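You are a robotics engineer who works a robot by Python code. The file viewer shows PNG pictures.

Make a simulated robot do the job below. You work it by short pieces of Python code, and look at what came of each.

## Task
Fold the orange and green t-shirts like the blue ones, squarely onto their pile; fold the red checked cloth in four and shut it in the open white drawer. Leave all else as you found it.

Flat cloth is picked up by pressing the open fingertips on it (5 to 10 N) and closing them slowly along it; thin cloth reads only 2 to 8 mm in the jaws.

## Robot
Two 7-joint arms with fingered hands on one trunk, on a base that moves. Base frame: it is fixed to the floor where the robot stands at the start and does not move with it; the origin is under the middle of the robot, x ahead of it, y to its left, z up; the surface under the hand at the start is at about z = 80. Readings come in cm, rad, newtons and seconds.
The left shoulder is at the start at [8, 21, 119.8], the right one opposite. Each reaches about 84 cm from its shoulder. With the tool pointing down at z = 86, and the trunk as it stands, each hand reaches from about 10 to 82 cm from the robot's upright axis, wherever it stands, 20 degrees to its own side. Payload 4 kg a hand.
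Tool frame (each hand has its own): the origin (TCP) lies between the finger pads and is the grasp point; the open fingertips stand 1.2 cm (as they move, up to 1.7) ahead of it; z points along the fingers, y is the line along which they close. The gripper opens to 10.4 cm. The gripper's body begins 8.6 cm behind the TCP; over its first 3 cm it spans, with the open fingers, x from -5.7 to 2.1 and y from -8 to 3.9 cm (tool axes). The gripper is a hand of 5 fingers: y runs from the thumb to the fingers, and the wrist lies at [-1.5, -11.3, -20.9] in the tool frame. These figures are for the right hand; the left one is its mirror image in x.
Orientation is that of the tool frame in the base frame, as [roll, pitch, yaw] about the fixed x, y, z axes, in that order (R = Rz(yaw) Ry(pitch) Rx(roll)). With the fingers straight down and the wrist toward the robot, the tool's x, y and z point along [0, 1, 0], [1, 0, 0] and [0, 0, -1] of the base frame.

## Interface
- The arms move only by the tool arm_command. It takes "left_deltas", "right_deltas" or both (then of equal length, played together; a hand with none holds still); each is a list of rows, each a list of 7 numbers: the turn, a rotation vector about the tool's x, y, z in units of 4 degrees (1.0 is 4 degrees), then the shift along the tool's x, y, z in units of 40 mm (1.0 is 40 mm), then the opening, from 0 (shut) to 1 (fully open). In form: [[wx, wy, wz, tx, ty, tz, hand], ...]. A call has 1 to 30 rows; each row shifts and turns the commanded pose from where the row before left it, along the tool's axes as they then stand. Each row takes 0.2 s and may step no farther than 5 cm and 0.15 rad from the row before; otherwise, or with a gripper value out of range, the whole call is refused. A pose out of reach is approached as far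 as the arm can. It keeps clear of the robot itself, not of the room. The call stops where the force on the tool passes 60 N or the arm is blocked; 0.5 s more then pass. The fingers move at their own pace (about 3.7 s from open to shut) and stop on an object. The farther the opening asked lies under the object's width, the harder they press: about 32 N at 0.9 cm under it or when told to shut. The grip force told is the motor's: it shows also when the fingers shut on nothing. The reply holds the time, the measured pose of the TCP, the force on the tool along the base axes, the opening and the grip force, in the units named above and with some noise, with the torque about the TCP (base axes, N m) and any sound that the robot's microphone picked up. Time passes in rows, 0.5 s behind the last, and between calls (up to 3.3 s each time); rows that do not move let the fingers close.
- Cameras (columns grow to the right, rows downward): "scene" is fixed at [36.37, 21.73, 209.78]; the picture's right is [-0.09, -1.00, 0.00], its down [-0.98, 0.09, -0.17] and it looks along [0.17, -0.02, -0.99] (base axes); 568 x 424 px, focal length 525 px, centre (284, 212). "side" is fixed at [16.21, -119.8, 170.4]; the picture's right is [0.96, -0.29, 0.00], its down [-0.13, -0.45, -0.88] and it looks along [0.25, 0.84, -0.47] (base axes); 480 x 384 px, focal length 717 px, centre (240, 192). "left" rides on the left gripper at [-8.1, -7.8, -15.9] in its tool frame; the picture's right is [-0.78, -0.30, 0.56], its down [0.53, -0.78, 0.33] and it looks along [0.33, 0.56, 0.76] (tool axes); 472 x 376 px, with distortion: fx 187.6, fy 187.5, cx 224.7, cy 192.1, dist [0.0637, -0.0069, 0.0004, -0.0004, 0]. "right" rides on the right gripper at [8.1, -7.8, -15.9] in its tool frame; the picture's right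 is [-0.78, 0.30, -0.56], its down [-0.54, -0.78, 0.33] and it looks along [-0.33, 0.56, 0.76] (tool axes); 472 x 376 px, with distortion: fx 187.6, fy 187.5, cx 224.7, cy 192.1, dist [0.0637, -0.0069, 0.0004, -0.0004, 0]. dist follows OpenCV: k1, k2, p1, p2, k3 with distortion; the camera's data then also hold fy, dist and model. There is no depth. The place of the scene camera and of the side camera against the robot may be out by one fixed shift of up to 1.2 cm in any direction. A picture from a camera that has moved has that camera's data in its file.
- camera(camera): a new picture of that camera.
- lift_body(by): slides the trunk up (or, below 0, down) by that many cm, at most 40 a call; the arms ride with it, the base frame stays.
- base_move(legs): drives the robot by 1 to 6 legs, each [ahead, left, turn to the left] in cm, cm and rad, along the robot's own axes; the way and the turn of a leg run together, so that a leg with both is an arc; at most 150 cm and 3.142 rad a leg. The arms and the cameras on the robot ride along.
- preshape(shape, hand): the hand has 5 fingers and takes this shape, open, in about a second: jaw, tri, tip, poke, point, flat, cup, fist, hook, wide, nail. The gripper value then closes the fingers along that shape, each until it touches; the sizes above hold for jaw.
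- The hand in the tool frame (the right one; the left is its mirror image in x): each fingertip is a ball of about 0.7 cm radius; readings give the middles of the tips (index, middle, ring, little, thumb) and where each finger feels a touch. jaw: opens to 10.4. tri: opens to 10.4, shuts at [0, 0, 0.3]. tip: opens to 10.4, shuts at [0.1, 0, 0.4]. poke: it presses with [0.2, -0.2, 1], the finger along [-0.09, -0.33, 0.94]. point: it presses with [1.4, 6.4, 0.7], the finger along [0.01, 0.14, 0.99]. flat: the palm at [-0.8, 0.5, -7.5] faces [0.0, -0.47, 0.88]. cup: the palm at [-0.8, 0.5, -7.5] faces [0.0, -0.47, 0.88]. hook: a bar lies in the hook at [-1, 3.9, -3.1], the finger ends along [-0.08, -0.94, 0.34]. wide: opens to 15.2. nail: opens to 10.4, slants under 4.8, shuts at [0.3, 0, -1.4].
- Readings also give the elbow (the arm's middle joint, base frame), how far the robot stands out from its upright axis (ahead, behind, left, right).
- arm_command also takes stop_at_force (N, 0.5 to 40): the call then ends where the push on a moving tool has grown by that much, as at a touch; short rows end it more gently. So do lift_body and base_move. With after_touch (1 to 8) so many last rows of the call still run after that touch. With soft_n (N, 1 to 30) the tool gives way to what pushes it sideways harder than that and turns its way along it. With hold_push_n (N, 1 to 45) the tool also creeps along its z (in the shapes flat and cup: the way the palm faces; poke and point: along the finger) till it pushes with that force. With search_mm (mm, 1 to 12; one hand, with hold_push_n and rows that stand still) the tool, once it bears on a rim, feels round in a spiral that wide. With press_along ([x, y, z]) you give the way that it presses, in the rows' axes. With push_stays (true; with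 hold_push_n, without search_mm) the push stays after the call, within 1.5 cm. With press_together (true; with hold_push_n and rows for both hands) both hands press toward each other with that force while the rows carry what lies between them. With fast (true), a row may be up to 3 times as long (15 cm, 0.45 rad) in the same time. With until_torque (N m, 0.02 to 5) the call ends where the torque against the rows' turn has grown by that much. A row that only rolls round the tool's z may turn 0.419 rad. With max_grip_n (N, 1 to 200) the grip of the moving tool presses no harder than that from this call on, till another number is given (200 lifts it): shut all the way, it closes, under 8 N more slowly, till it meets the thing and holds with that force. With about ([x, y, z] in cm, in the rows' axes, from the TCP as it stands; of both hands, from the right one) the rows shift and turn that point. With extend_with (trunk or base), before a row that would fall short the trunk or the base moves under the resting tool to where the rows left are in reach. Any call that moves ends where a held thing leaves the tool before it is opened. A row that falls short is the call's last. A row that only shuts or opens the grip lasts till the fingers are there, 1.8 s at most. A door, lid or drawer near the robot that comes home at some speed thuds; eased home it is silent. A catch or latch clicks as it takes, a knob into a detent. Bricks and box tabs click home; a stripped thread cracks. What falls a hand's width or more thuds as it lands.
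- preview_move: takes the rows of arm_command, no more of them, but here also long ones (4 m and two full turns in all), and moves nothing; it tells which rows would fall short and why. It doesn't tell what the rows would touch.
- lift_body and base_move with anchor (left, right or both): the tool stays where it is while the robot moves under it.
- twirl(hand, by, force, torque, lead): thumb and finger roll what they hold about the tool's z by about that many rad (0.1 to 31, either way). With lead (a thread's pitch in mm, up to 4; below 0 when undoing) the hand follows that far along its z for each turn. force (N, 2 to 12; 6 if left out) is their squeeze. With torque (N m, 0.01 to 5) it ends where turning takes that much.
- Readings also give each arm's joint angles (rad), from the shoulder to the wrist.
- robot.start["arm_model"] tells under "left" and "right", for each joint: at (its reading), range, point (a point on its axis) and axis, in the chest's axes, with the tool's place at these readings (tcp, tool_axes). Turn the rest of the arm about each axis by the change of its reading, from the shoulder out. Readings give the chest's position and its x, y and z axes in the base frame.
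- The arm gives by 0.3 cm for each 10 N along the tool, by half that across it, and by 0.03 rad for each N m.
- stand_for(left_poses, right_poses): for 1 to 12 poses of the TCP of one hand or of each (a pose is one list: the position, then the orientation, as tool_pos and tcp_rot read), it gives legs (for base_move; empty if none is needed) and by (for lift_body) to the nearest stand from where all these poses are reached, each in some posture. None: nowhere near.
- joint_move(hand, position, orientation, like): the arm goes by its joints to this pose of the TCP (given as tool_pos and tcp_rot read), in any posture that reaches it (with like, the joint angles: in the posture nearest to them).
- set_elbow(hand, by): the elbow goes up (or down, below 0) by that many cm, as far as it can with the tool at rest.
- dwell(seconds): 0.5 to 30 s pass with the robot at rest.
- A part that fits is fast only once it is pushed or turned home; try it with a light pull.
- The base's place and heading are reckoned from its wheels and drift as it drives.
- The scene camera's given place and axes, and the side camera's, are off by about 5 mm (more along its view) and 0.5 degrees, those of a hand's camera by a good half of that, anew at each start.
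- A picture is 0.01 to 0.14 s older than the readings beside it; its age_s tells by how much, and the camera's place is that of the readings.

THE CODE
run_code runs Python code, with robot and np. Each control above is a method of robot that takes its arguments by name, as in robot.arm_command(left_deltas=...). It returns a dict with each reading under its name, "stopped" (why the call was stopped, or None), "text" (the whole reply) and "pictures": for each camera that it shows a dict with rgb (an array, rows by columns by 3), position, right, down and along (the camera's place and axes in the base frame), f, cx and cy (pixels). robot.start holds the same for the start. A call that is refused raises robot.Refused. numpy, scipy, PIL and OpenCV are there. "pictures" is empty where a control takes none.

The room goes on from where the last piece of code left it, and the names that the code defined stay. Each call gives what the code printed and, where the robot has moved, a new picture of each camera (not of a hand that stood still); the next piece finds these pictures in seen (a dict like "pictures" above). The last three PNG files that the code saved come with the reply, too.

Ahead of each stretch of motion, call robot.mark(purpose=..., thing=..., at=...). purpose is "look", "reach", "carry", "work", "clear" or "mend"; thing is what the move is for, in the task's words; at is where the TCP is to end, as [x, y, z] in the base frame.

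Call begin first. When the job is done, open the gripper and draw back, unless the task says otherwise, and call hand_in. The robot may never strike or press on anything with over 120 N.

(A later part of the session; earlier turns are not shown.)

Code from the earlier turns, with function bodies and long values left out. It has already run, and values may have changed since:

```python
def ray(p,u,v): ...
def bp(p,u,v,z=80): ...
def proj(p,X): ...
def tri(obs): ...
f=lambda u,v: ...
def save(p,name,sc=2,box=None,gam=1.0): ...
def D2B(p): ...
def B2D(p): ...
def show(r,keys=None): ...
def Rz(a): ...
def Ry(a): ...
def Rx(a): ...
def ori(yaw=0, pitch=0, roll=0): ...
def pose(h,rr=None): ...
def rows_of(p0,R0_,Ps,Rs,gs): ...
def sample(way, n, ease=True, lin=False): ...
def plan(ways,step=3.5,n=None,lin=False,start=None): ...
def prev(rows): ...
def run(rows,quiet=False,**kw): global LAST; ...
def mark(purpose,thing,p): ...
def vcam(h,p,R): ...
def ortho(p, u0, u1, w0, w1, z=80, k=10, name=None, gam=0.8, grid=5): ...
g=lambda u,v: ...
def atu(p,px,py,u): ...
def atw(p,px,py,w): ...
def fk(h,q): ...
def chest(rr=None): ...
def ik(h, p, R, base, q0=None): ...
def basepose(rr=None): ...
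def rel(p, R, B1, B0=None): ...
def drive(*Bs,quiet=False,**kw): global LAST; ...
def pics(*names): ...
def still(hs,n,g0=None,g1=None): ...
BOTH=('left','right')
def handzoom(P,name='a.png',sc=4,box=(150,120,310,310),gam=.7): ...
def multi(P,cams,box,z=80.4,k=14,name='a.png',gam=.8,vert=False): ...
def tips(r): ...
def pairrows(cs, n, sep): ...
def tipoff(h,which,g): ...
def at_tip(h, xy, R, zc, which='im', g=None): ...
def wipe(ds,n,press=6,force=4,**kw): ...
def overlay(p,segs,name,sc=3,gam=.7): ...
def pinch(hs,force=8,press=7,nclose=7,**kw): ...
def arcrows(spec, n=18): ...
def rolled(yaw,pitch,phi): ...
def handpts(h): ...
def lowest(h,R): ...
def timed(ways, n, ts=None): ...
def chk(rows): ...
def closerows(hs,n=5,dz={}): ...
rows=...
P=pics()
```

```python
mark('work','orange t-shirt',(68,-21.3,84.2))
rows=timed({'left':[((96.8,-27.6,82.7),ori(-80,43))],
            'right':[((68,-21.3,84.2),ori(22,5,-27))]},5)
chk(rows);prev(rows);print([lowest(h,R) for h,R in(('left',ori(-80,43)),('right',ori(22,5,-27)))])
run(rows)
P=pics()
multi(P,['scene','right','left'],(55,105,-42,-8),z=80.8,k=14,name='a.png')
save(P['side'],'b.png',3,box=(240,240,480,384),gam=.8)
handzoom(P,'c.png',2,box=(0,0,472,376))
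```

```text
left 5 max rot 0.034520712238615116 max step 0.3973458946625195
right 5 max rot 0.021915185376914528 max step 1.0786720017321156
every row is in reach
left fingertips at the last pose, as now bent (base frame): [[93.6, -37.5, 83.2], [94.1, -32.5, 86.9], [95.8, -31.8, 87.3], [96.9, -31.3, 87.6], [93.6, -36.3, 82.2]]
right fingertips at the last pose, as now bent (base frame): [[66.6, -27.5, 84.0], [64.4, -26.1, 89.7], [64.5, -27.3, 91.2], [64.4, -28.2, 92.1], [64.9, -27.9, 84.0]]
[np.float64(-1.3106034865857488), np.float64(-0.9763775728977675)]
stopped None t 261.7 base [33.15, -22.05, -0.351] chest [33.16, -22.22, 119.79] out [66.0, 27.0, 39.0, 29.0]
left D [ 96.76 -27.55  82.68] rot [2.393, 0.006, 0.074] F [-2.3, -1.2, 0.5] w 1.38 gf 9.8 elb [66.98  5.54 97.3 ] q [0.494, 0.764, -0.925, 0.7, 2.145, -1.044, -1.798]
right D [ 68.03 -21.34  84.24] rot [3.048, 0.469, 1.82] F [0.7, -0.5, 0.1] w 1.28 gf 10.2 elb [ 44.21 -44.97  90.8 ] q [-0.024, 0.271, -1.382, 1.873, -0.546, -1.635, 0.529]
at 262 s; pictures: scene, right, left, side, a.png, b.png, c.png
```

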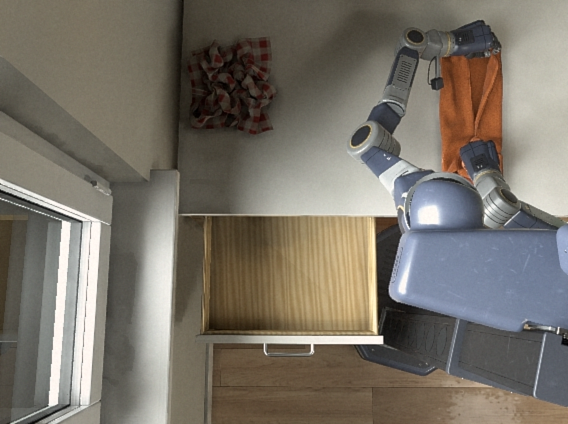

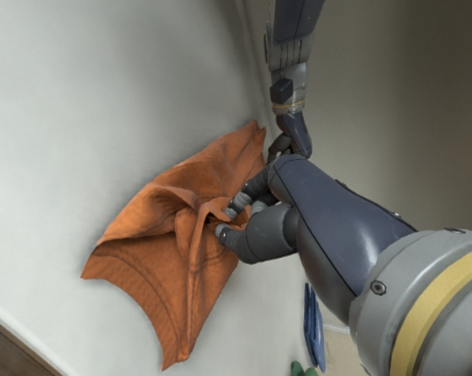

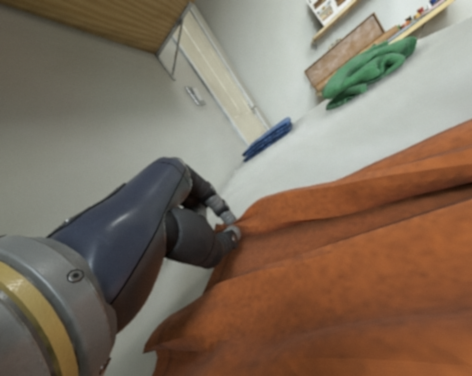

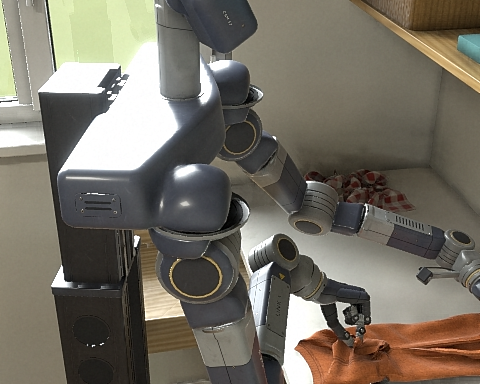

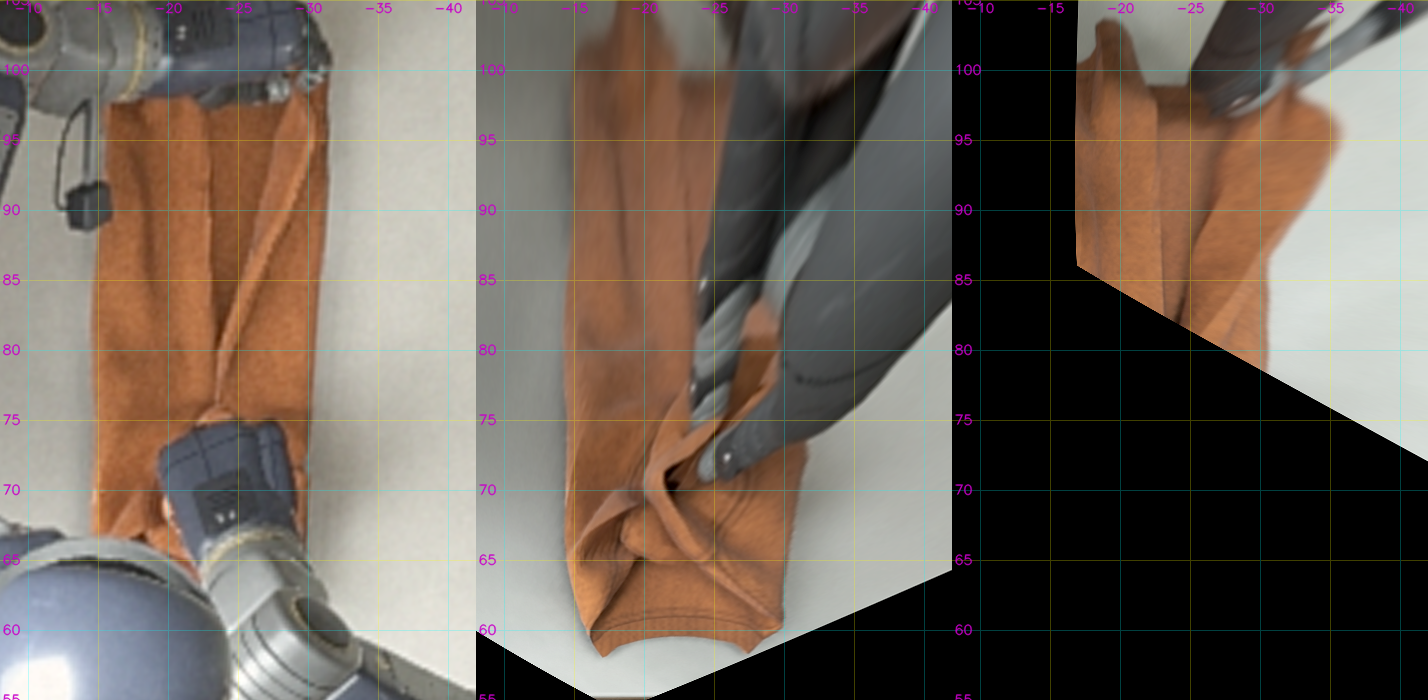

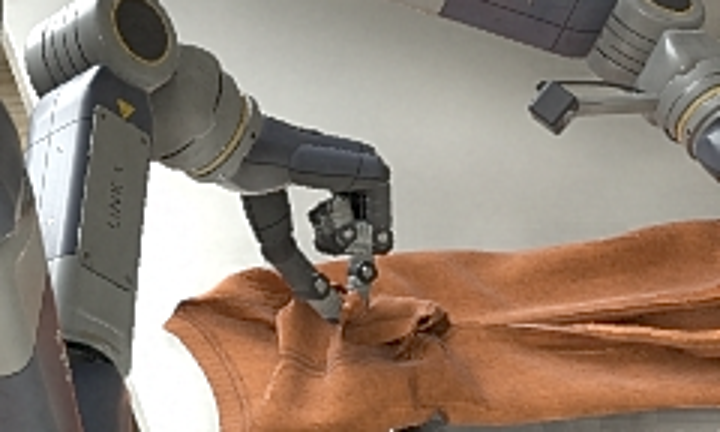

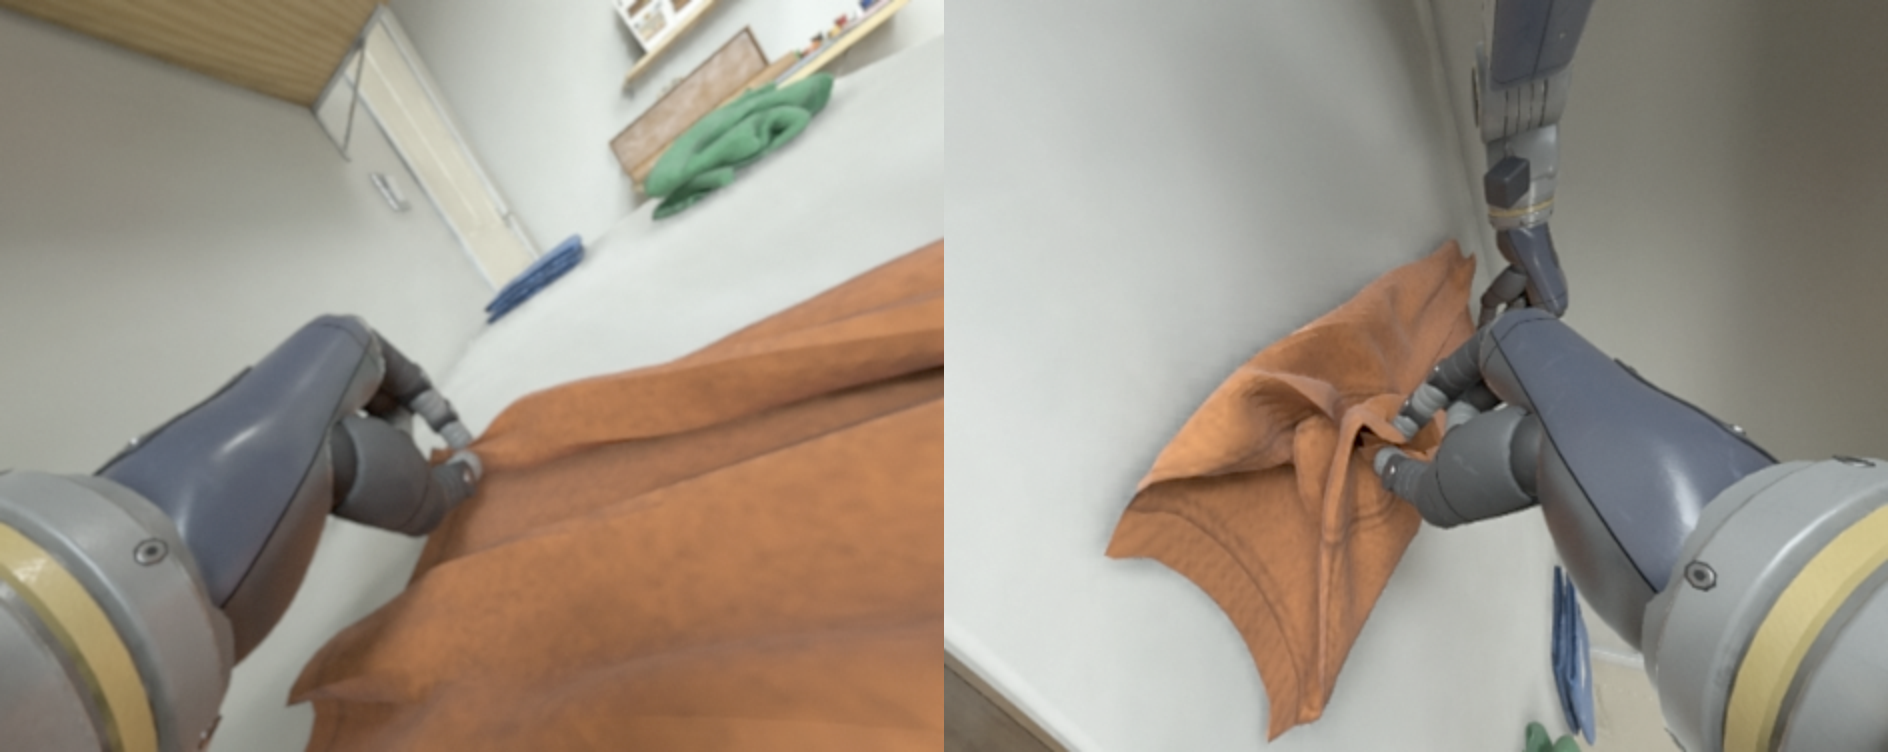

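```python
mark('mend','orange t-shirt',(68.3,-35,91.5))
rows=timed({'left':[((96.8,-30.3,83.9),ori(-80,32)),((96.8,-33.4,83.3),ori(-80,20))],
            'right':[((68.2,-27,90.8),ori(22,5,-20)),((68.3,-35,91.5),ori(22,5,-15))]},9)
chk(rows)
run(rows)
P=pics()
multi(P,['scene','right','left'],(55,105,-42,-8),z=80.8,k=14,name='a.png')
save(P['side'],'b.png',3,box=(240,240,480,384),gam=.8)
handzoom(P,'c.png',2,box=(0,0,472,376))
```

```text
left 9 max rot 0.05235987755983 max step 0.8333935858138932
right 9 max rot 0.030377233263556798 max step 2.532130066823877
stopped None t 264.6 base [33.15, -22.05, -0.351] chest [33.14, -22.26, 119.87] out [69.0, 27.0, 39.0, 30.0]
left D [ 96.81 -33.47  83.36] rot [2.789, -0.005, 0.077] F [-1.5, -0.2, 0.5] w 1.37 gf 9.9 elb [ 72.35   3.95 102.9 ] q [0.37, 0.993, -1.223, 0.822, 1.841, -0.787, -1.204]
right D [ 68.2  -34.99  91.52] rot [3.047, 0.266, 1.827] F [0.7, 1.3, 0.9] w 1.28 gf 9.7 elb [ 32.56 -38.76  90.3 ] q [0.586, -0.136, -1.091, 2.335, -0.206, -1.487, -0.332]
at 265 s; pictures: scene, right, left, side, a.png, b.png, c.png
```

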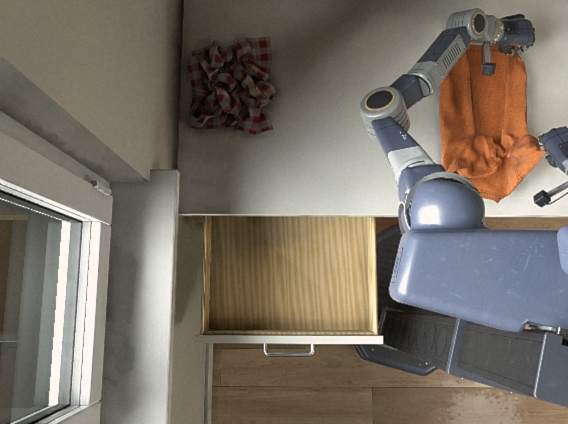

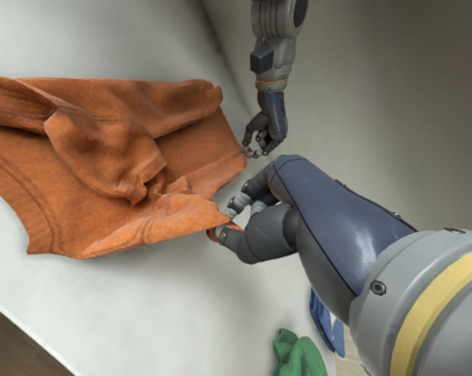

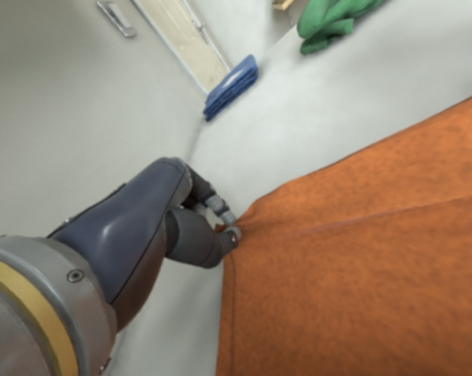

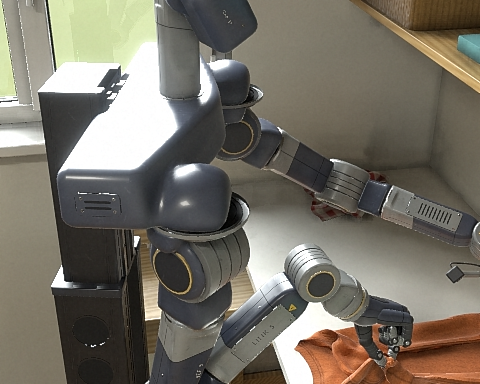

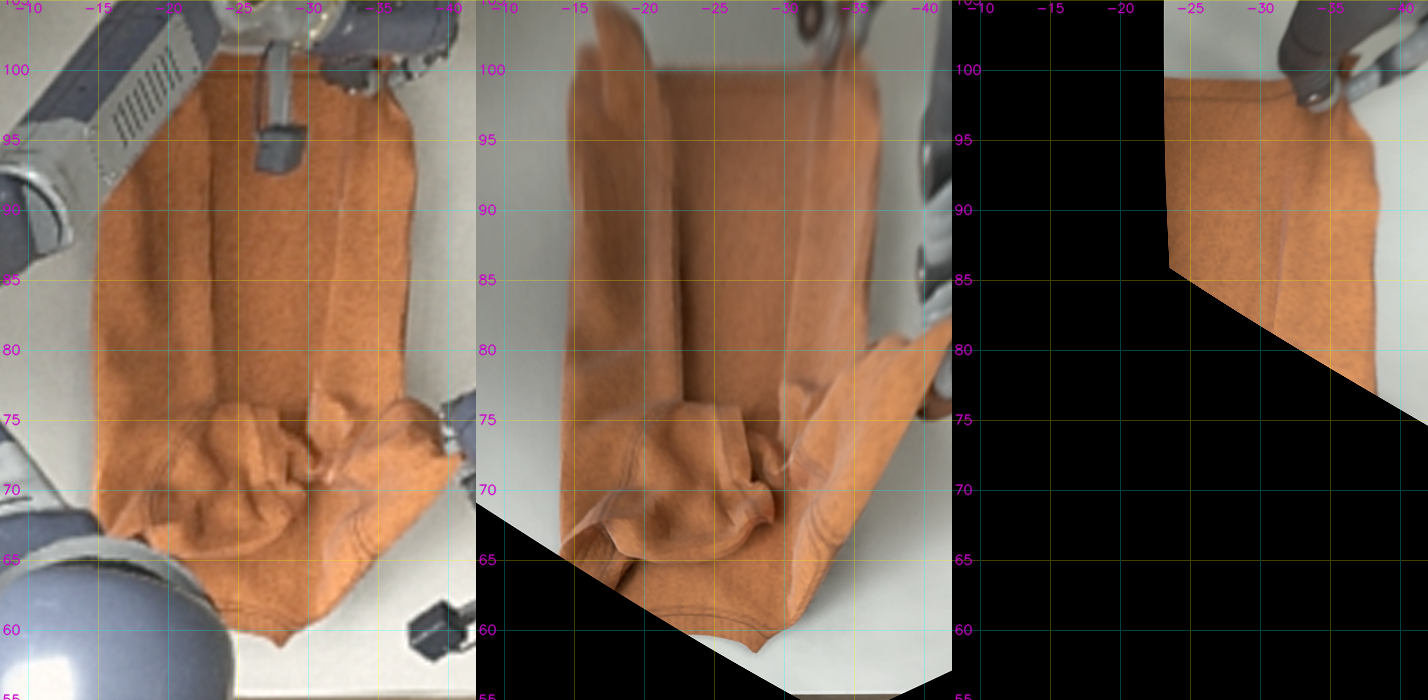

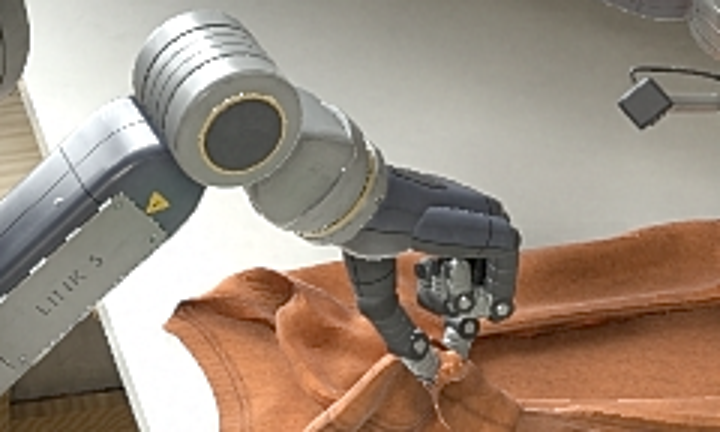

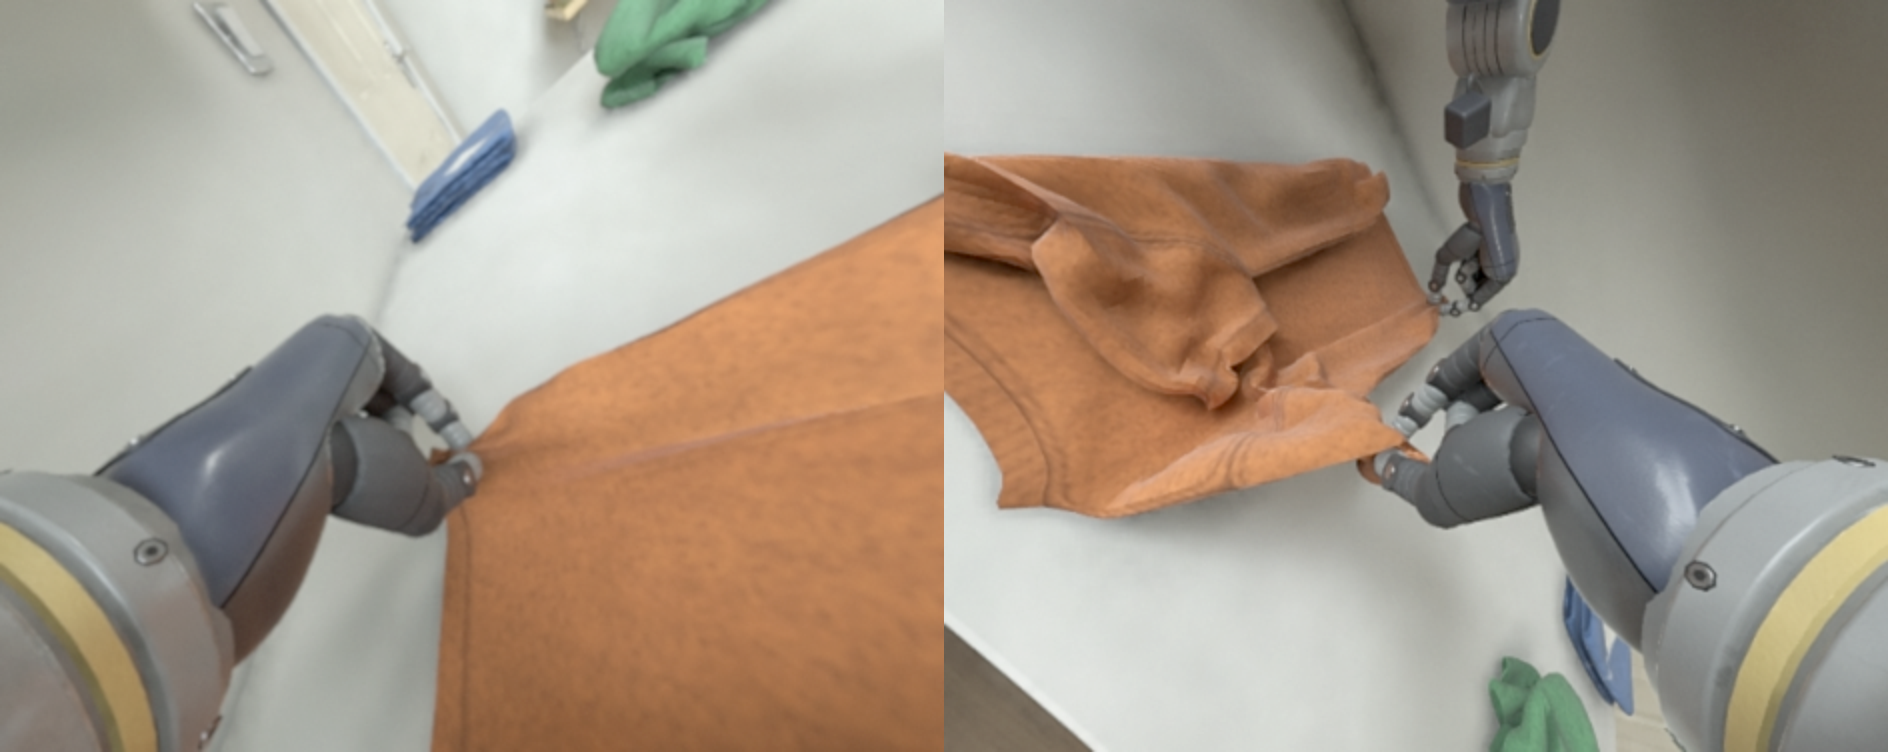

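```python
mark('work','orange t-shirt',(68,-24,85))
rows=timed({'left':[((96.8,-31.3,83.7),ori(-80,30)),((96.8,-29.3,82.8),ori(-80,42))],
            'right':[((68.2,-29,89.8),ori(22,5,-20)),((68,-24,85.2),ori(22,5,-27))]},9)
chk(rows)
run(rows)
P=pics()
multi(P,['scene','right','left'],(55,105,-42,-8),z=80.8,k=14,name='a.png')
save(P['side'],'b.png',3,box=(240,240,480,384),gam=.8)
handzoom(P,'c.png',2,box=(0,0,472,376))
```

```text
left 9 max rot 0.05235987755982999 max step 0.5864859386988565
right 9 max rot 0.030543261909900813 max step 1.8233529299500486
stopped None t 267.0 base [33.15, -22.05, -0.351] chest [33.15, -22.23, 119.87] out [67.0, 27.0, 38.0, 30.0]
left D [ 96.77 -29.29  82.79] rot [2.407, 0.0, 0.082] F [-2.4, -0.6, 0.8] w 1.38 gf 10.1 elb [67.15  4.76 97.4 ] q [0.456, 0.764, -0.915, 0.712, 2.124, -0.995, -1.777]
right D [ 67.97 -23.95  85.22] rot [3.042, 0.469, 1.815] F [1.7, 1.3, 0.2] w 1.28 gf 9.9 elb [ 38.72 -44.29  90.  ] q [0.215, 0.098, -1.454, 1.96, -0.653, -1.531, 0.349]
at 267 s; pictures: scene, right, left, side, a.png, b.png, c.png
```

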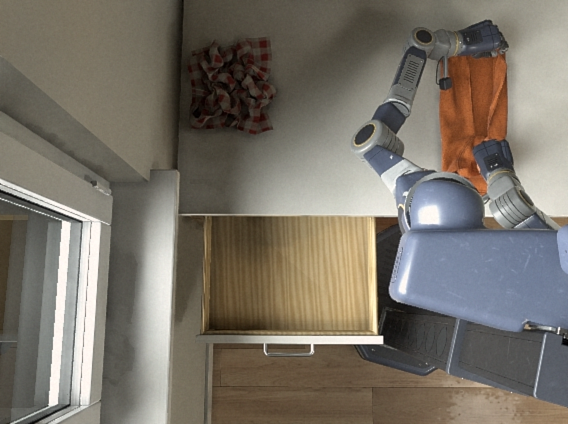

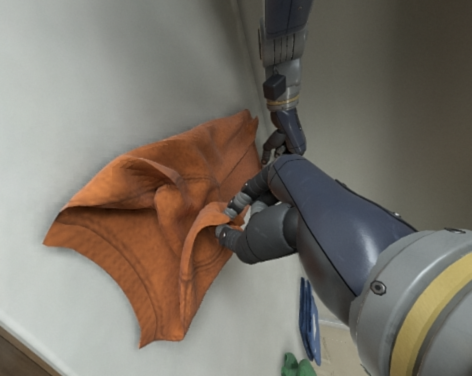

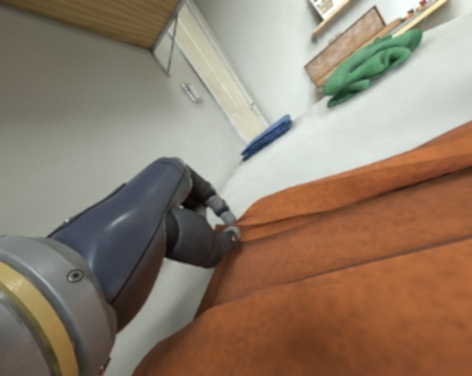

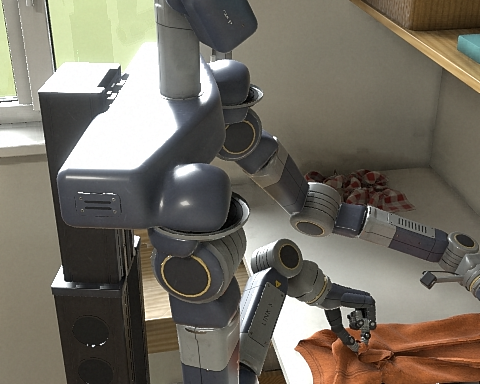

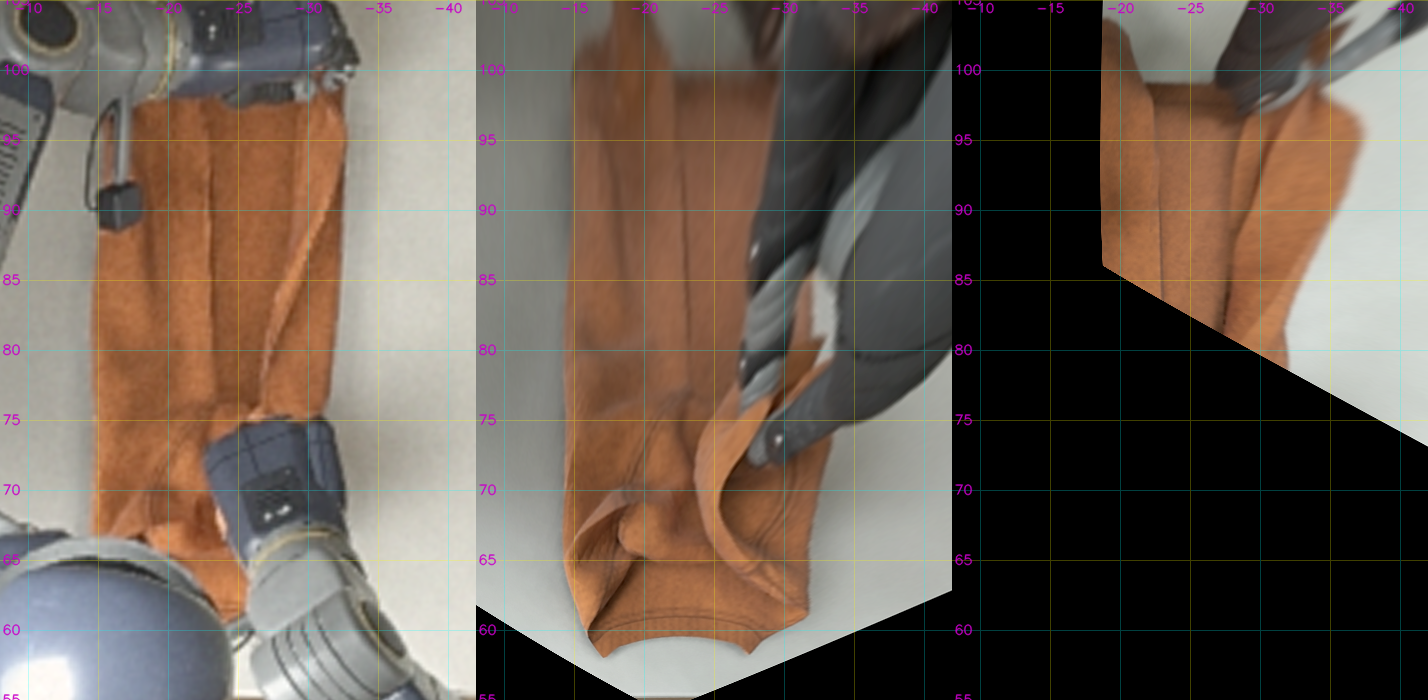

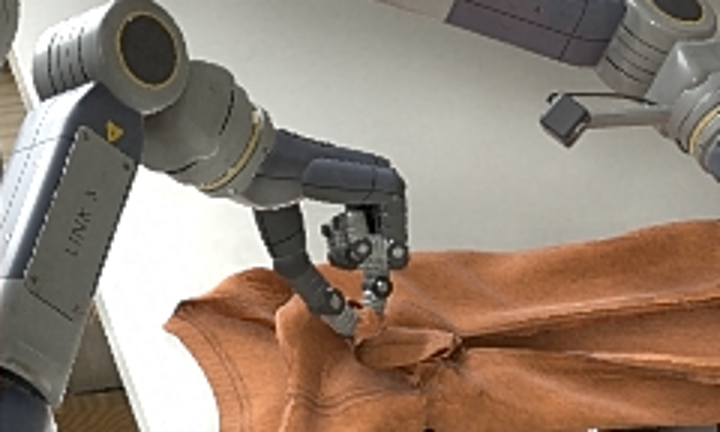

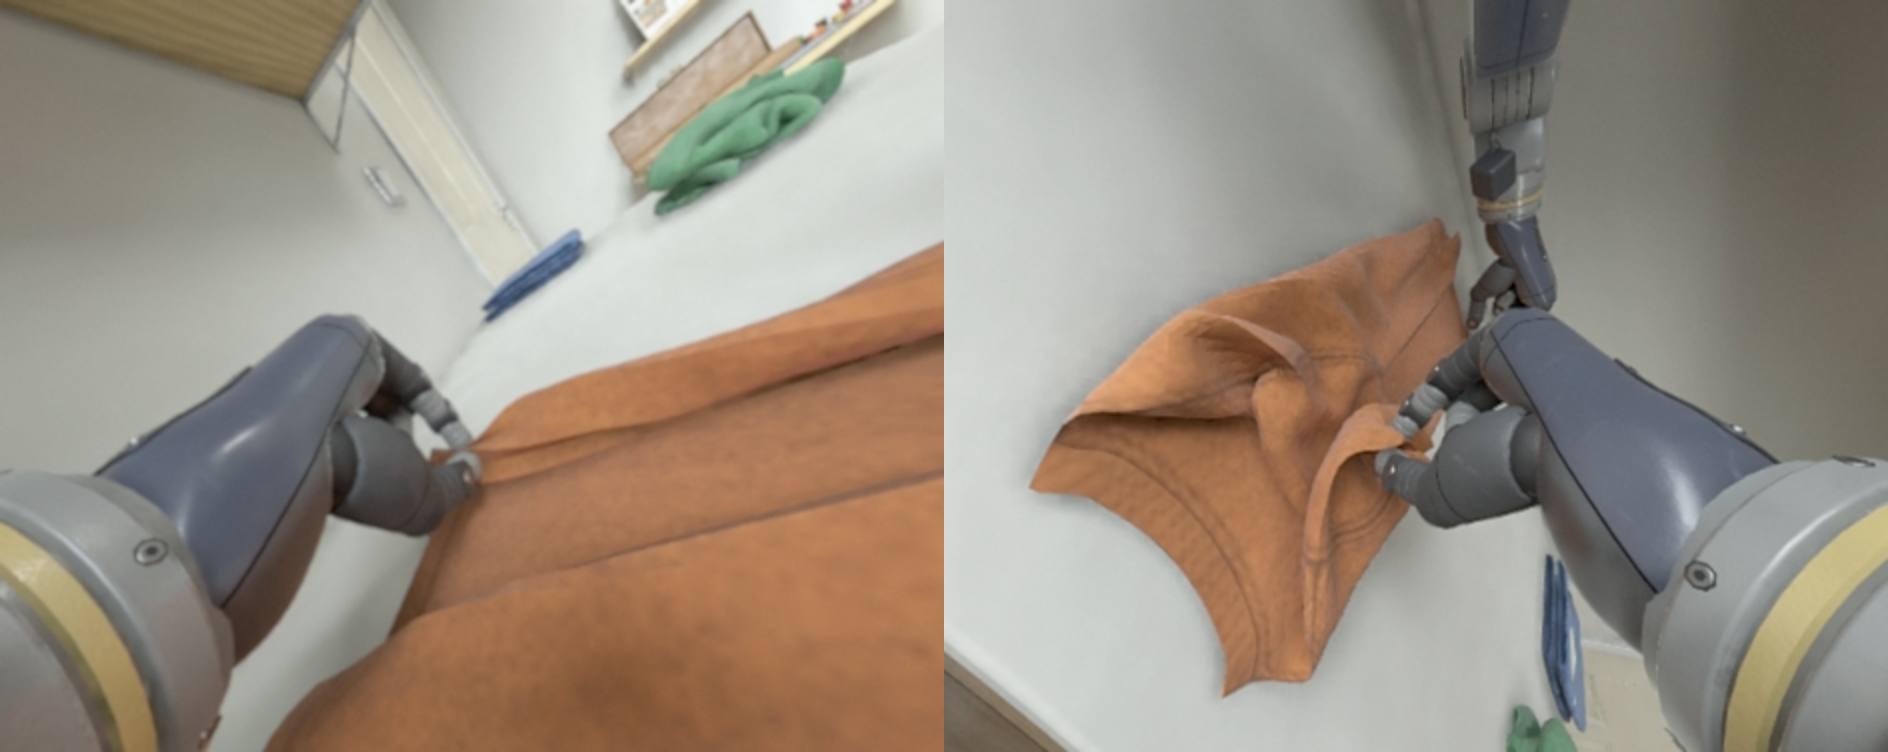

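```python
mark('clear','orange t-shirt',(67,-20,92))
rows=timed({'left':[((96.8,-29.0,83.0),ori(-80,32),0.12),((96.8,-28.6,83.3),ori(-80,24),0.22),((96.6,-25.0,83.3),ori(-80,20),0.22),((96,-22.5,85.5),ori(-78,18),0.25),((94,-20,92),ori(-70,15),0.3)],
            'right':[((68,-23.6,84.2),ori(22,5,-25),0.1),((68,-23.2,84.0),ori(22,5,-22),0.22),((68,-20.3,84.2),ori(22,5,-18),0.25),((67.7,-19.5,86.5),ori(22,5,-12),0.25),((66,-23,94),ori(22,5,0),0.3)]},19,ts=[.2,.4,.62,.78,1])
chk(rows);prev(rows)
run(rows)
P=pics()
multi(P,['scene','right','left'],(55,105,-42,-8),z=80.8,k=14,name='a.png')
save(P['side'],'b.png',3,box=(240,240,480,384),gam=.8)
handzoom(P,'c.png',2,box=(0,0,472,376))
```

```text
left 19 max rot 0.04892255521480754 max step 2.097774883430759
right 19 max rot 0.05288876521194946 max step 2.649966702675629
every row is in reach
left fingertips at the last pose, as now bent (base frame): [[91.8, -29.9, 92.1], [92.0, -27.1, 97.7], [93.5, -26.3, 98.3], [94.6, -25.8, 98.8], [91.5, -28.3, 91.8]]
right fingertips at the last pose, as now bent (base frame): [[64.4, -28.9, 93.8], [63.1, -30.2, 99.8], [63.3, -31.9, 100.6], [63.4, -33.2, 101.0], [62.7, -29.4, 93.9]]
stopped None t 272.0 base [33.15, -22.05, -0.351] chest [33.16, -22.2, 119.92] out [63.0, 27.0, 50.0, 31.0]
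left D [ 94.01 -20.04  92.03] rot [2.882, 0.002, 0.251] F [-1.7, -1.6, -0.9] w 3.19 gf 0.1 elb [ 68.13  16.51 105.8 ] q [0.89, 1.094, -1.384, 1.41, 1.587, -0.892, -0.679]
right D [ 65.99 -22.99  93.94] rot [3.06, 0.0, 1.859] F [-0.2, 1.6, -0.7] w 2.73 gf 0.1 elb [ 44.12 -46.08  91.1 ] q [0.129, 0.307, -1.105, 2.272, 0.003, -1.726, 0.414]
at 272 s; pictures: scene, right, left, side, a.png, b.png, c.png
```

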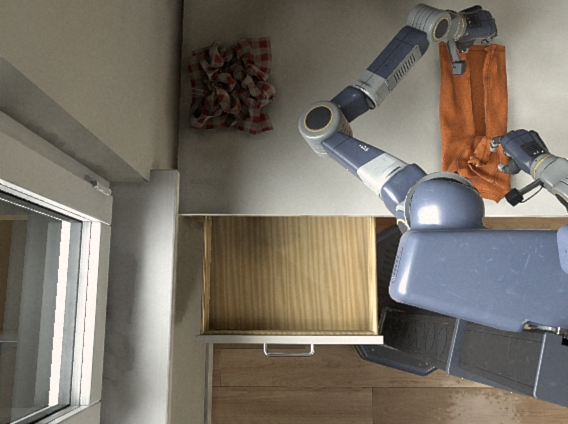

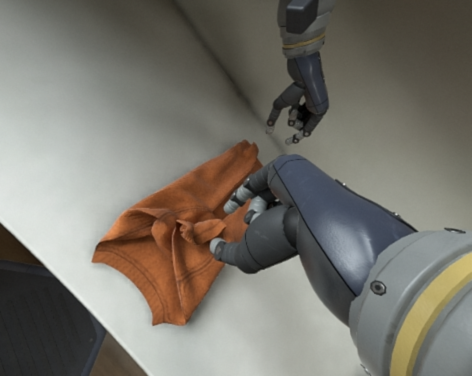

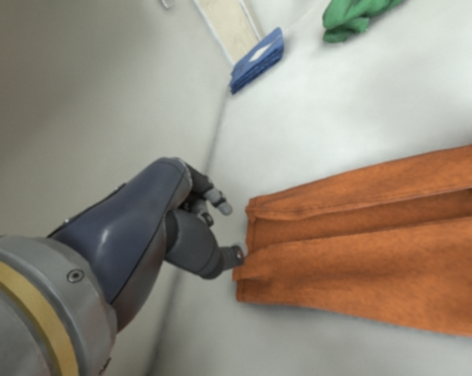

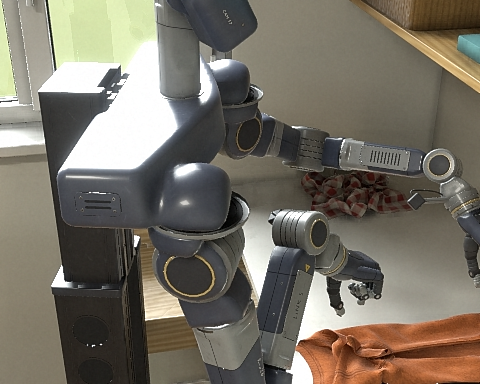

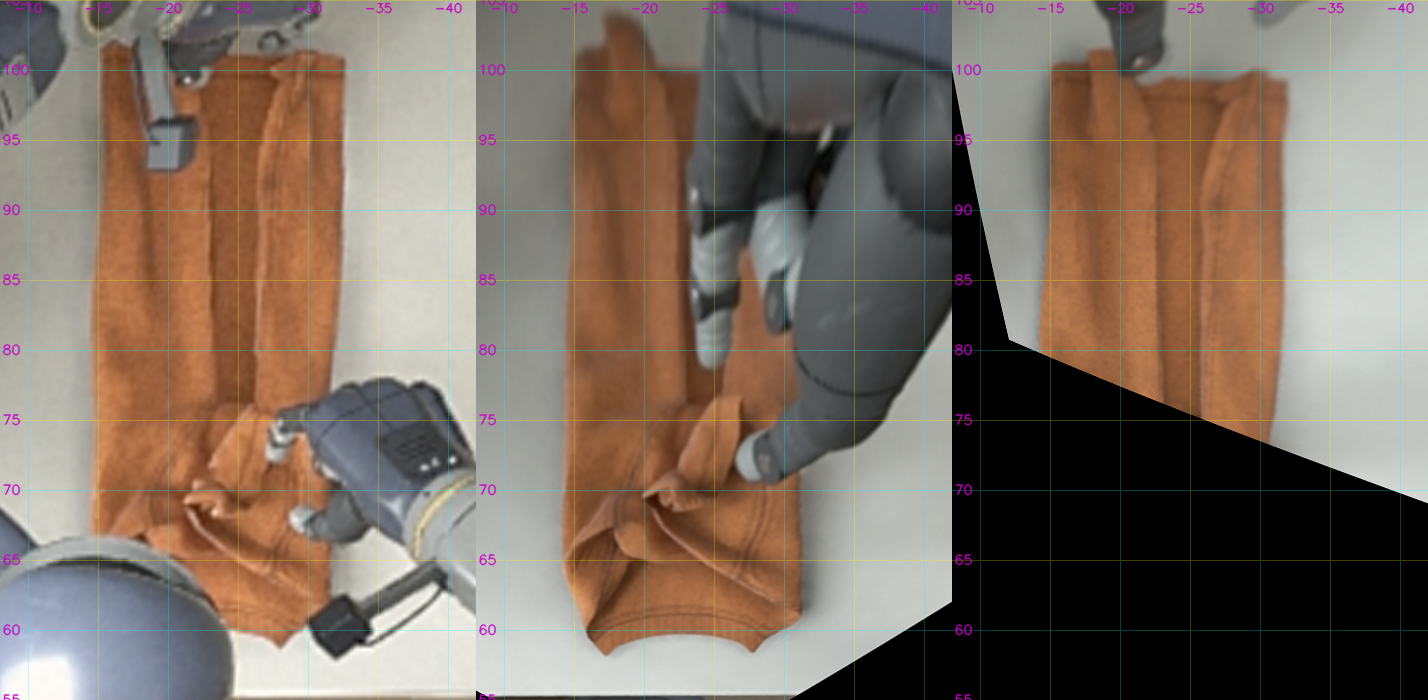

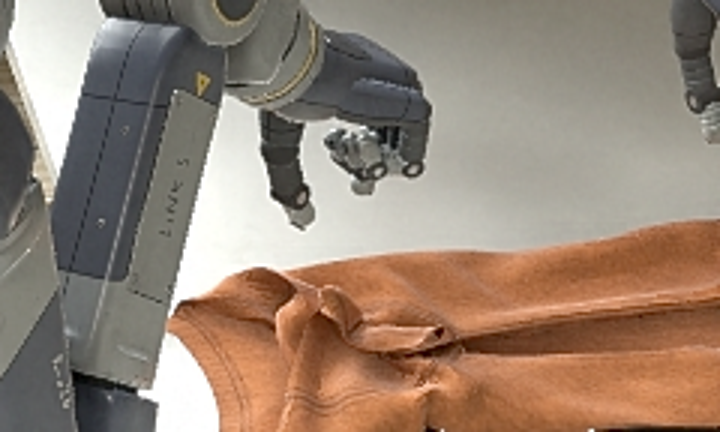

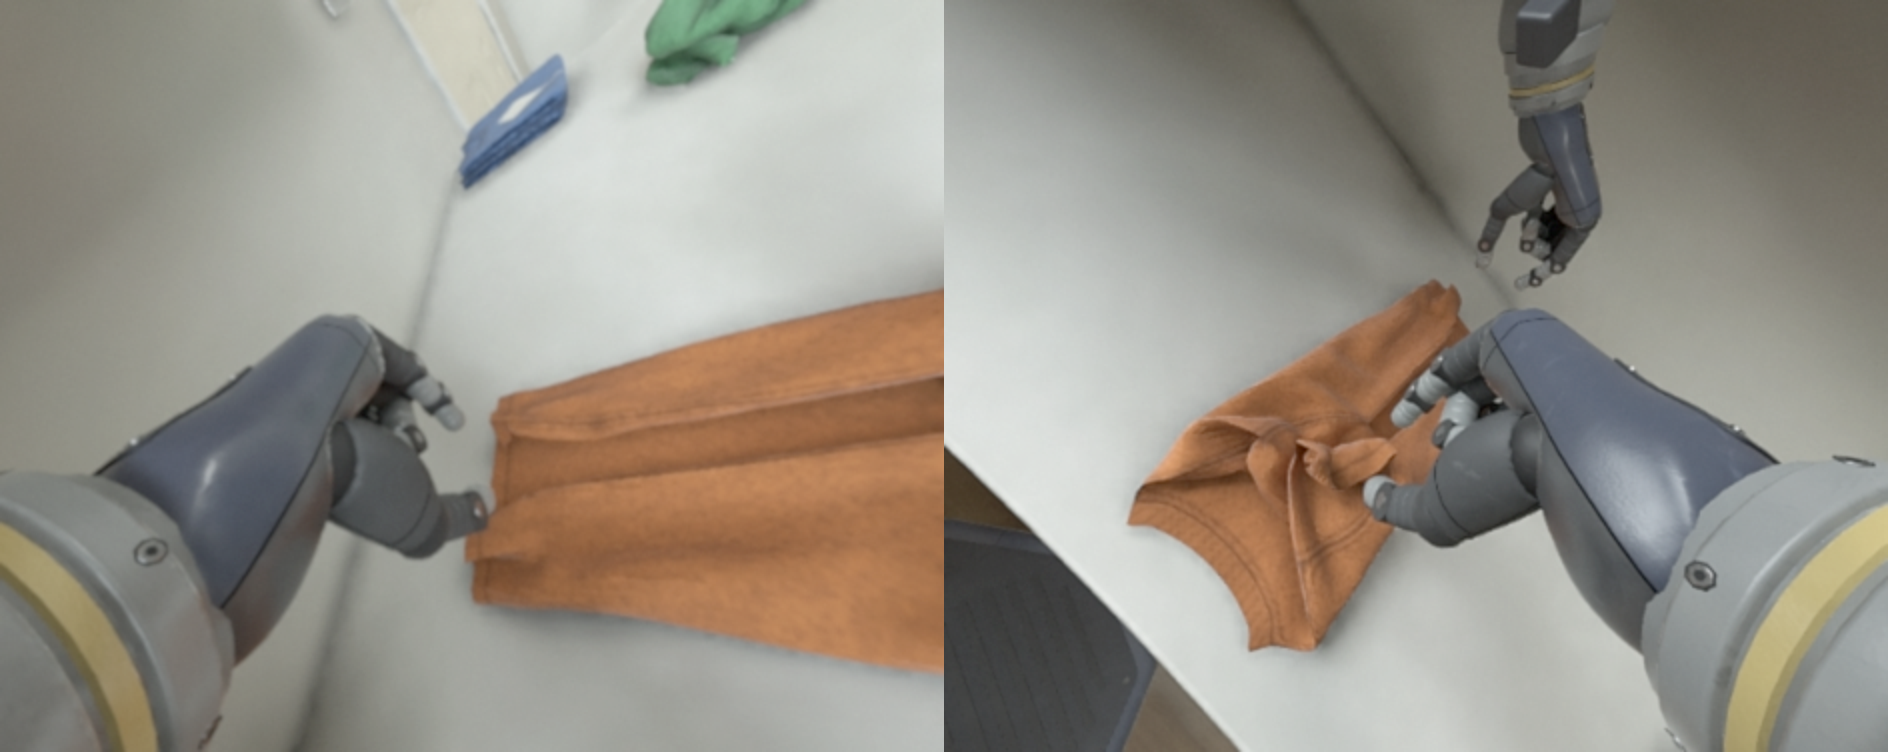

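```python
save(P['right'],'a.png',7,box=(80,170,240,340),gam=.7)
save(P['side'],'b.png',6,box=(290,300,480,384),gam=.8)
save(P['left'],'c.png',5,box=(210,130,472,350),gam=.7)
```

```text
at 272 s; pictures: a.png, b.png, c.png
```

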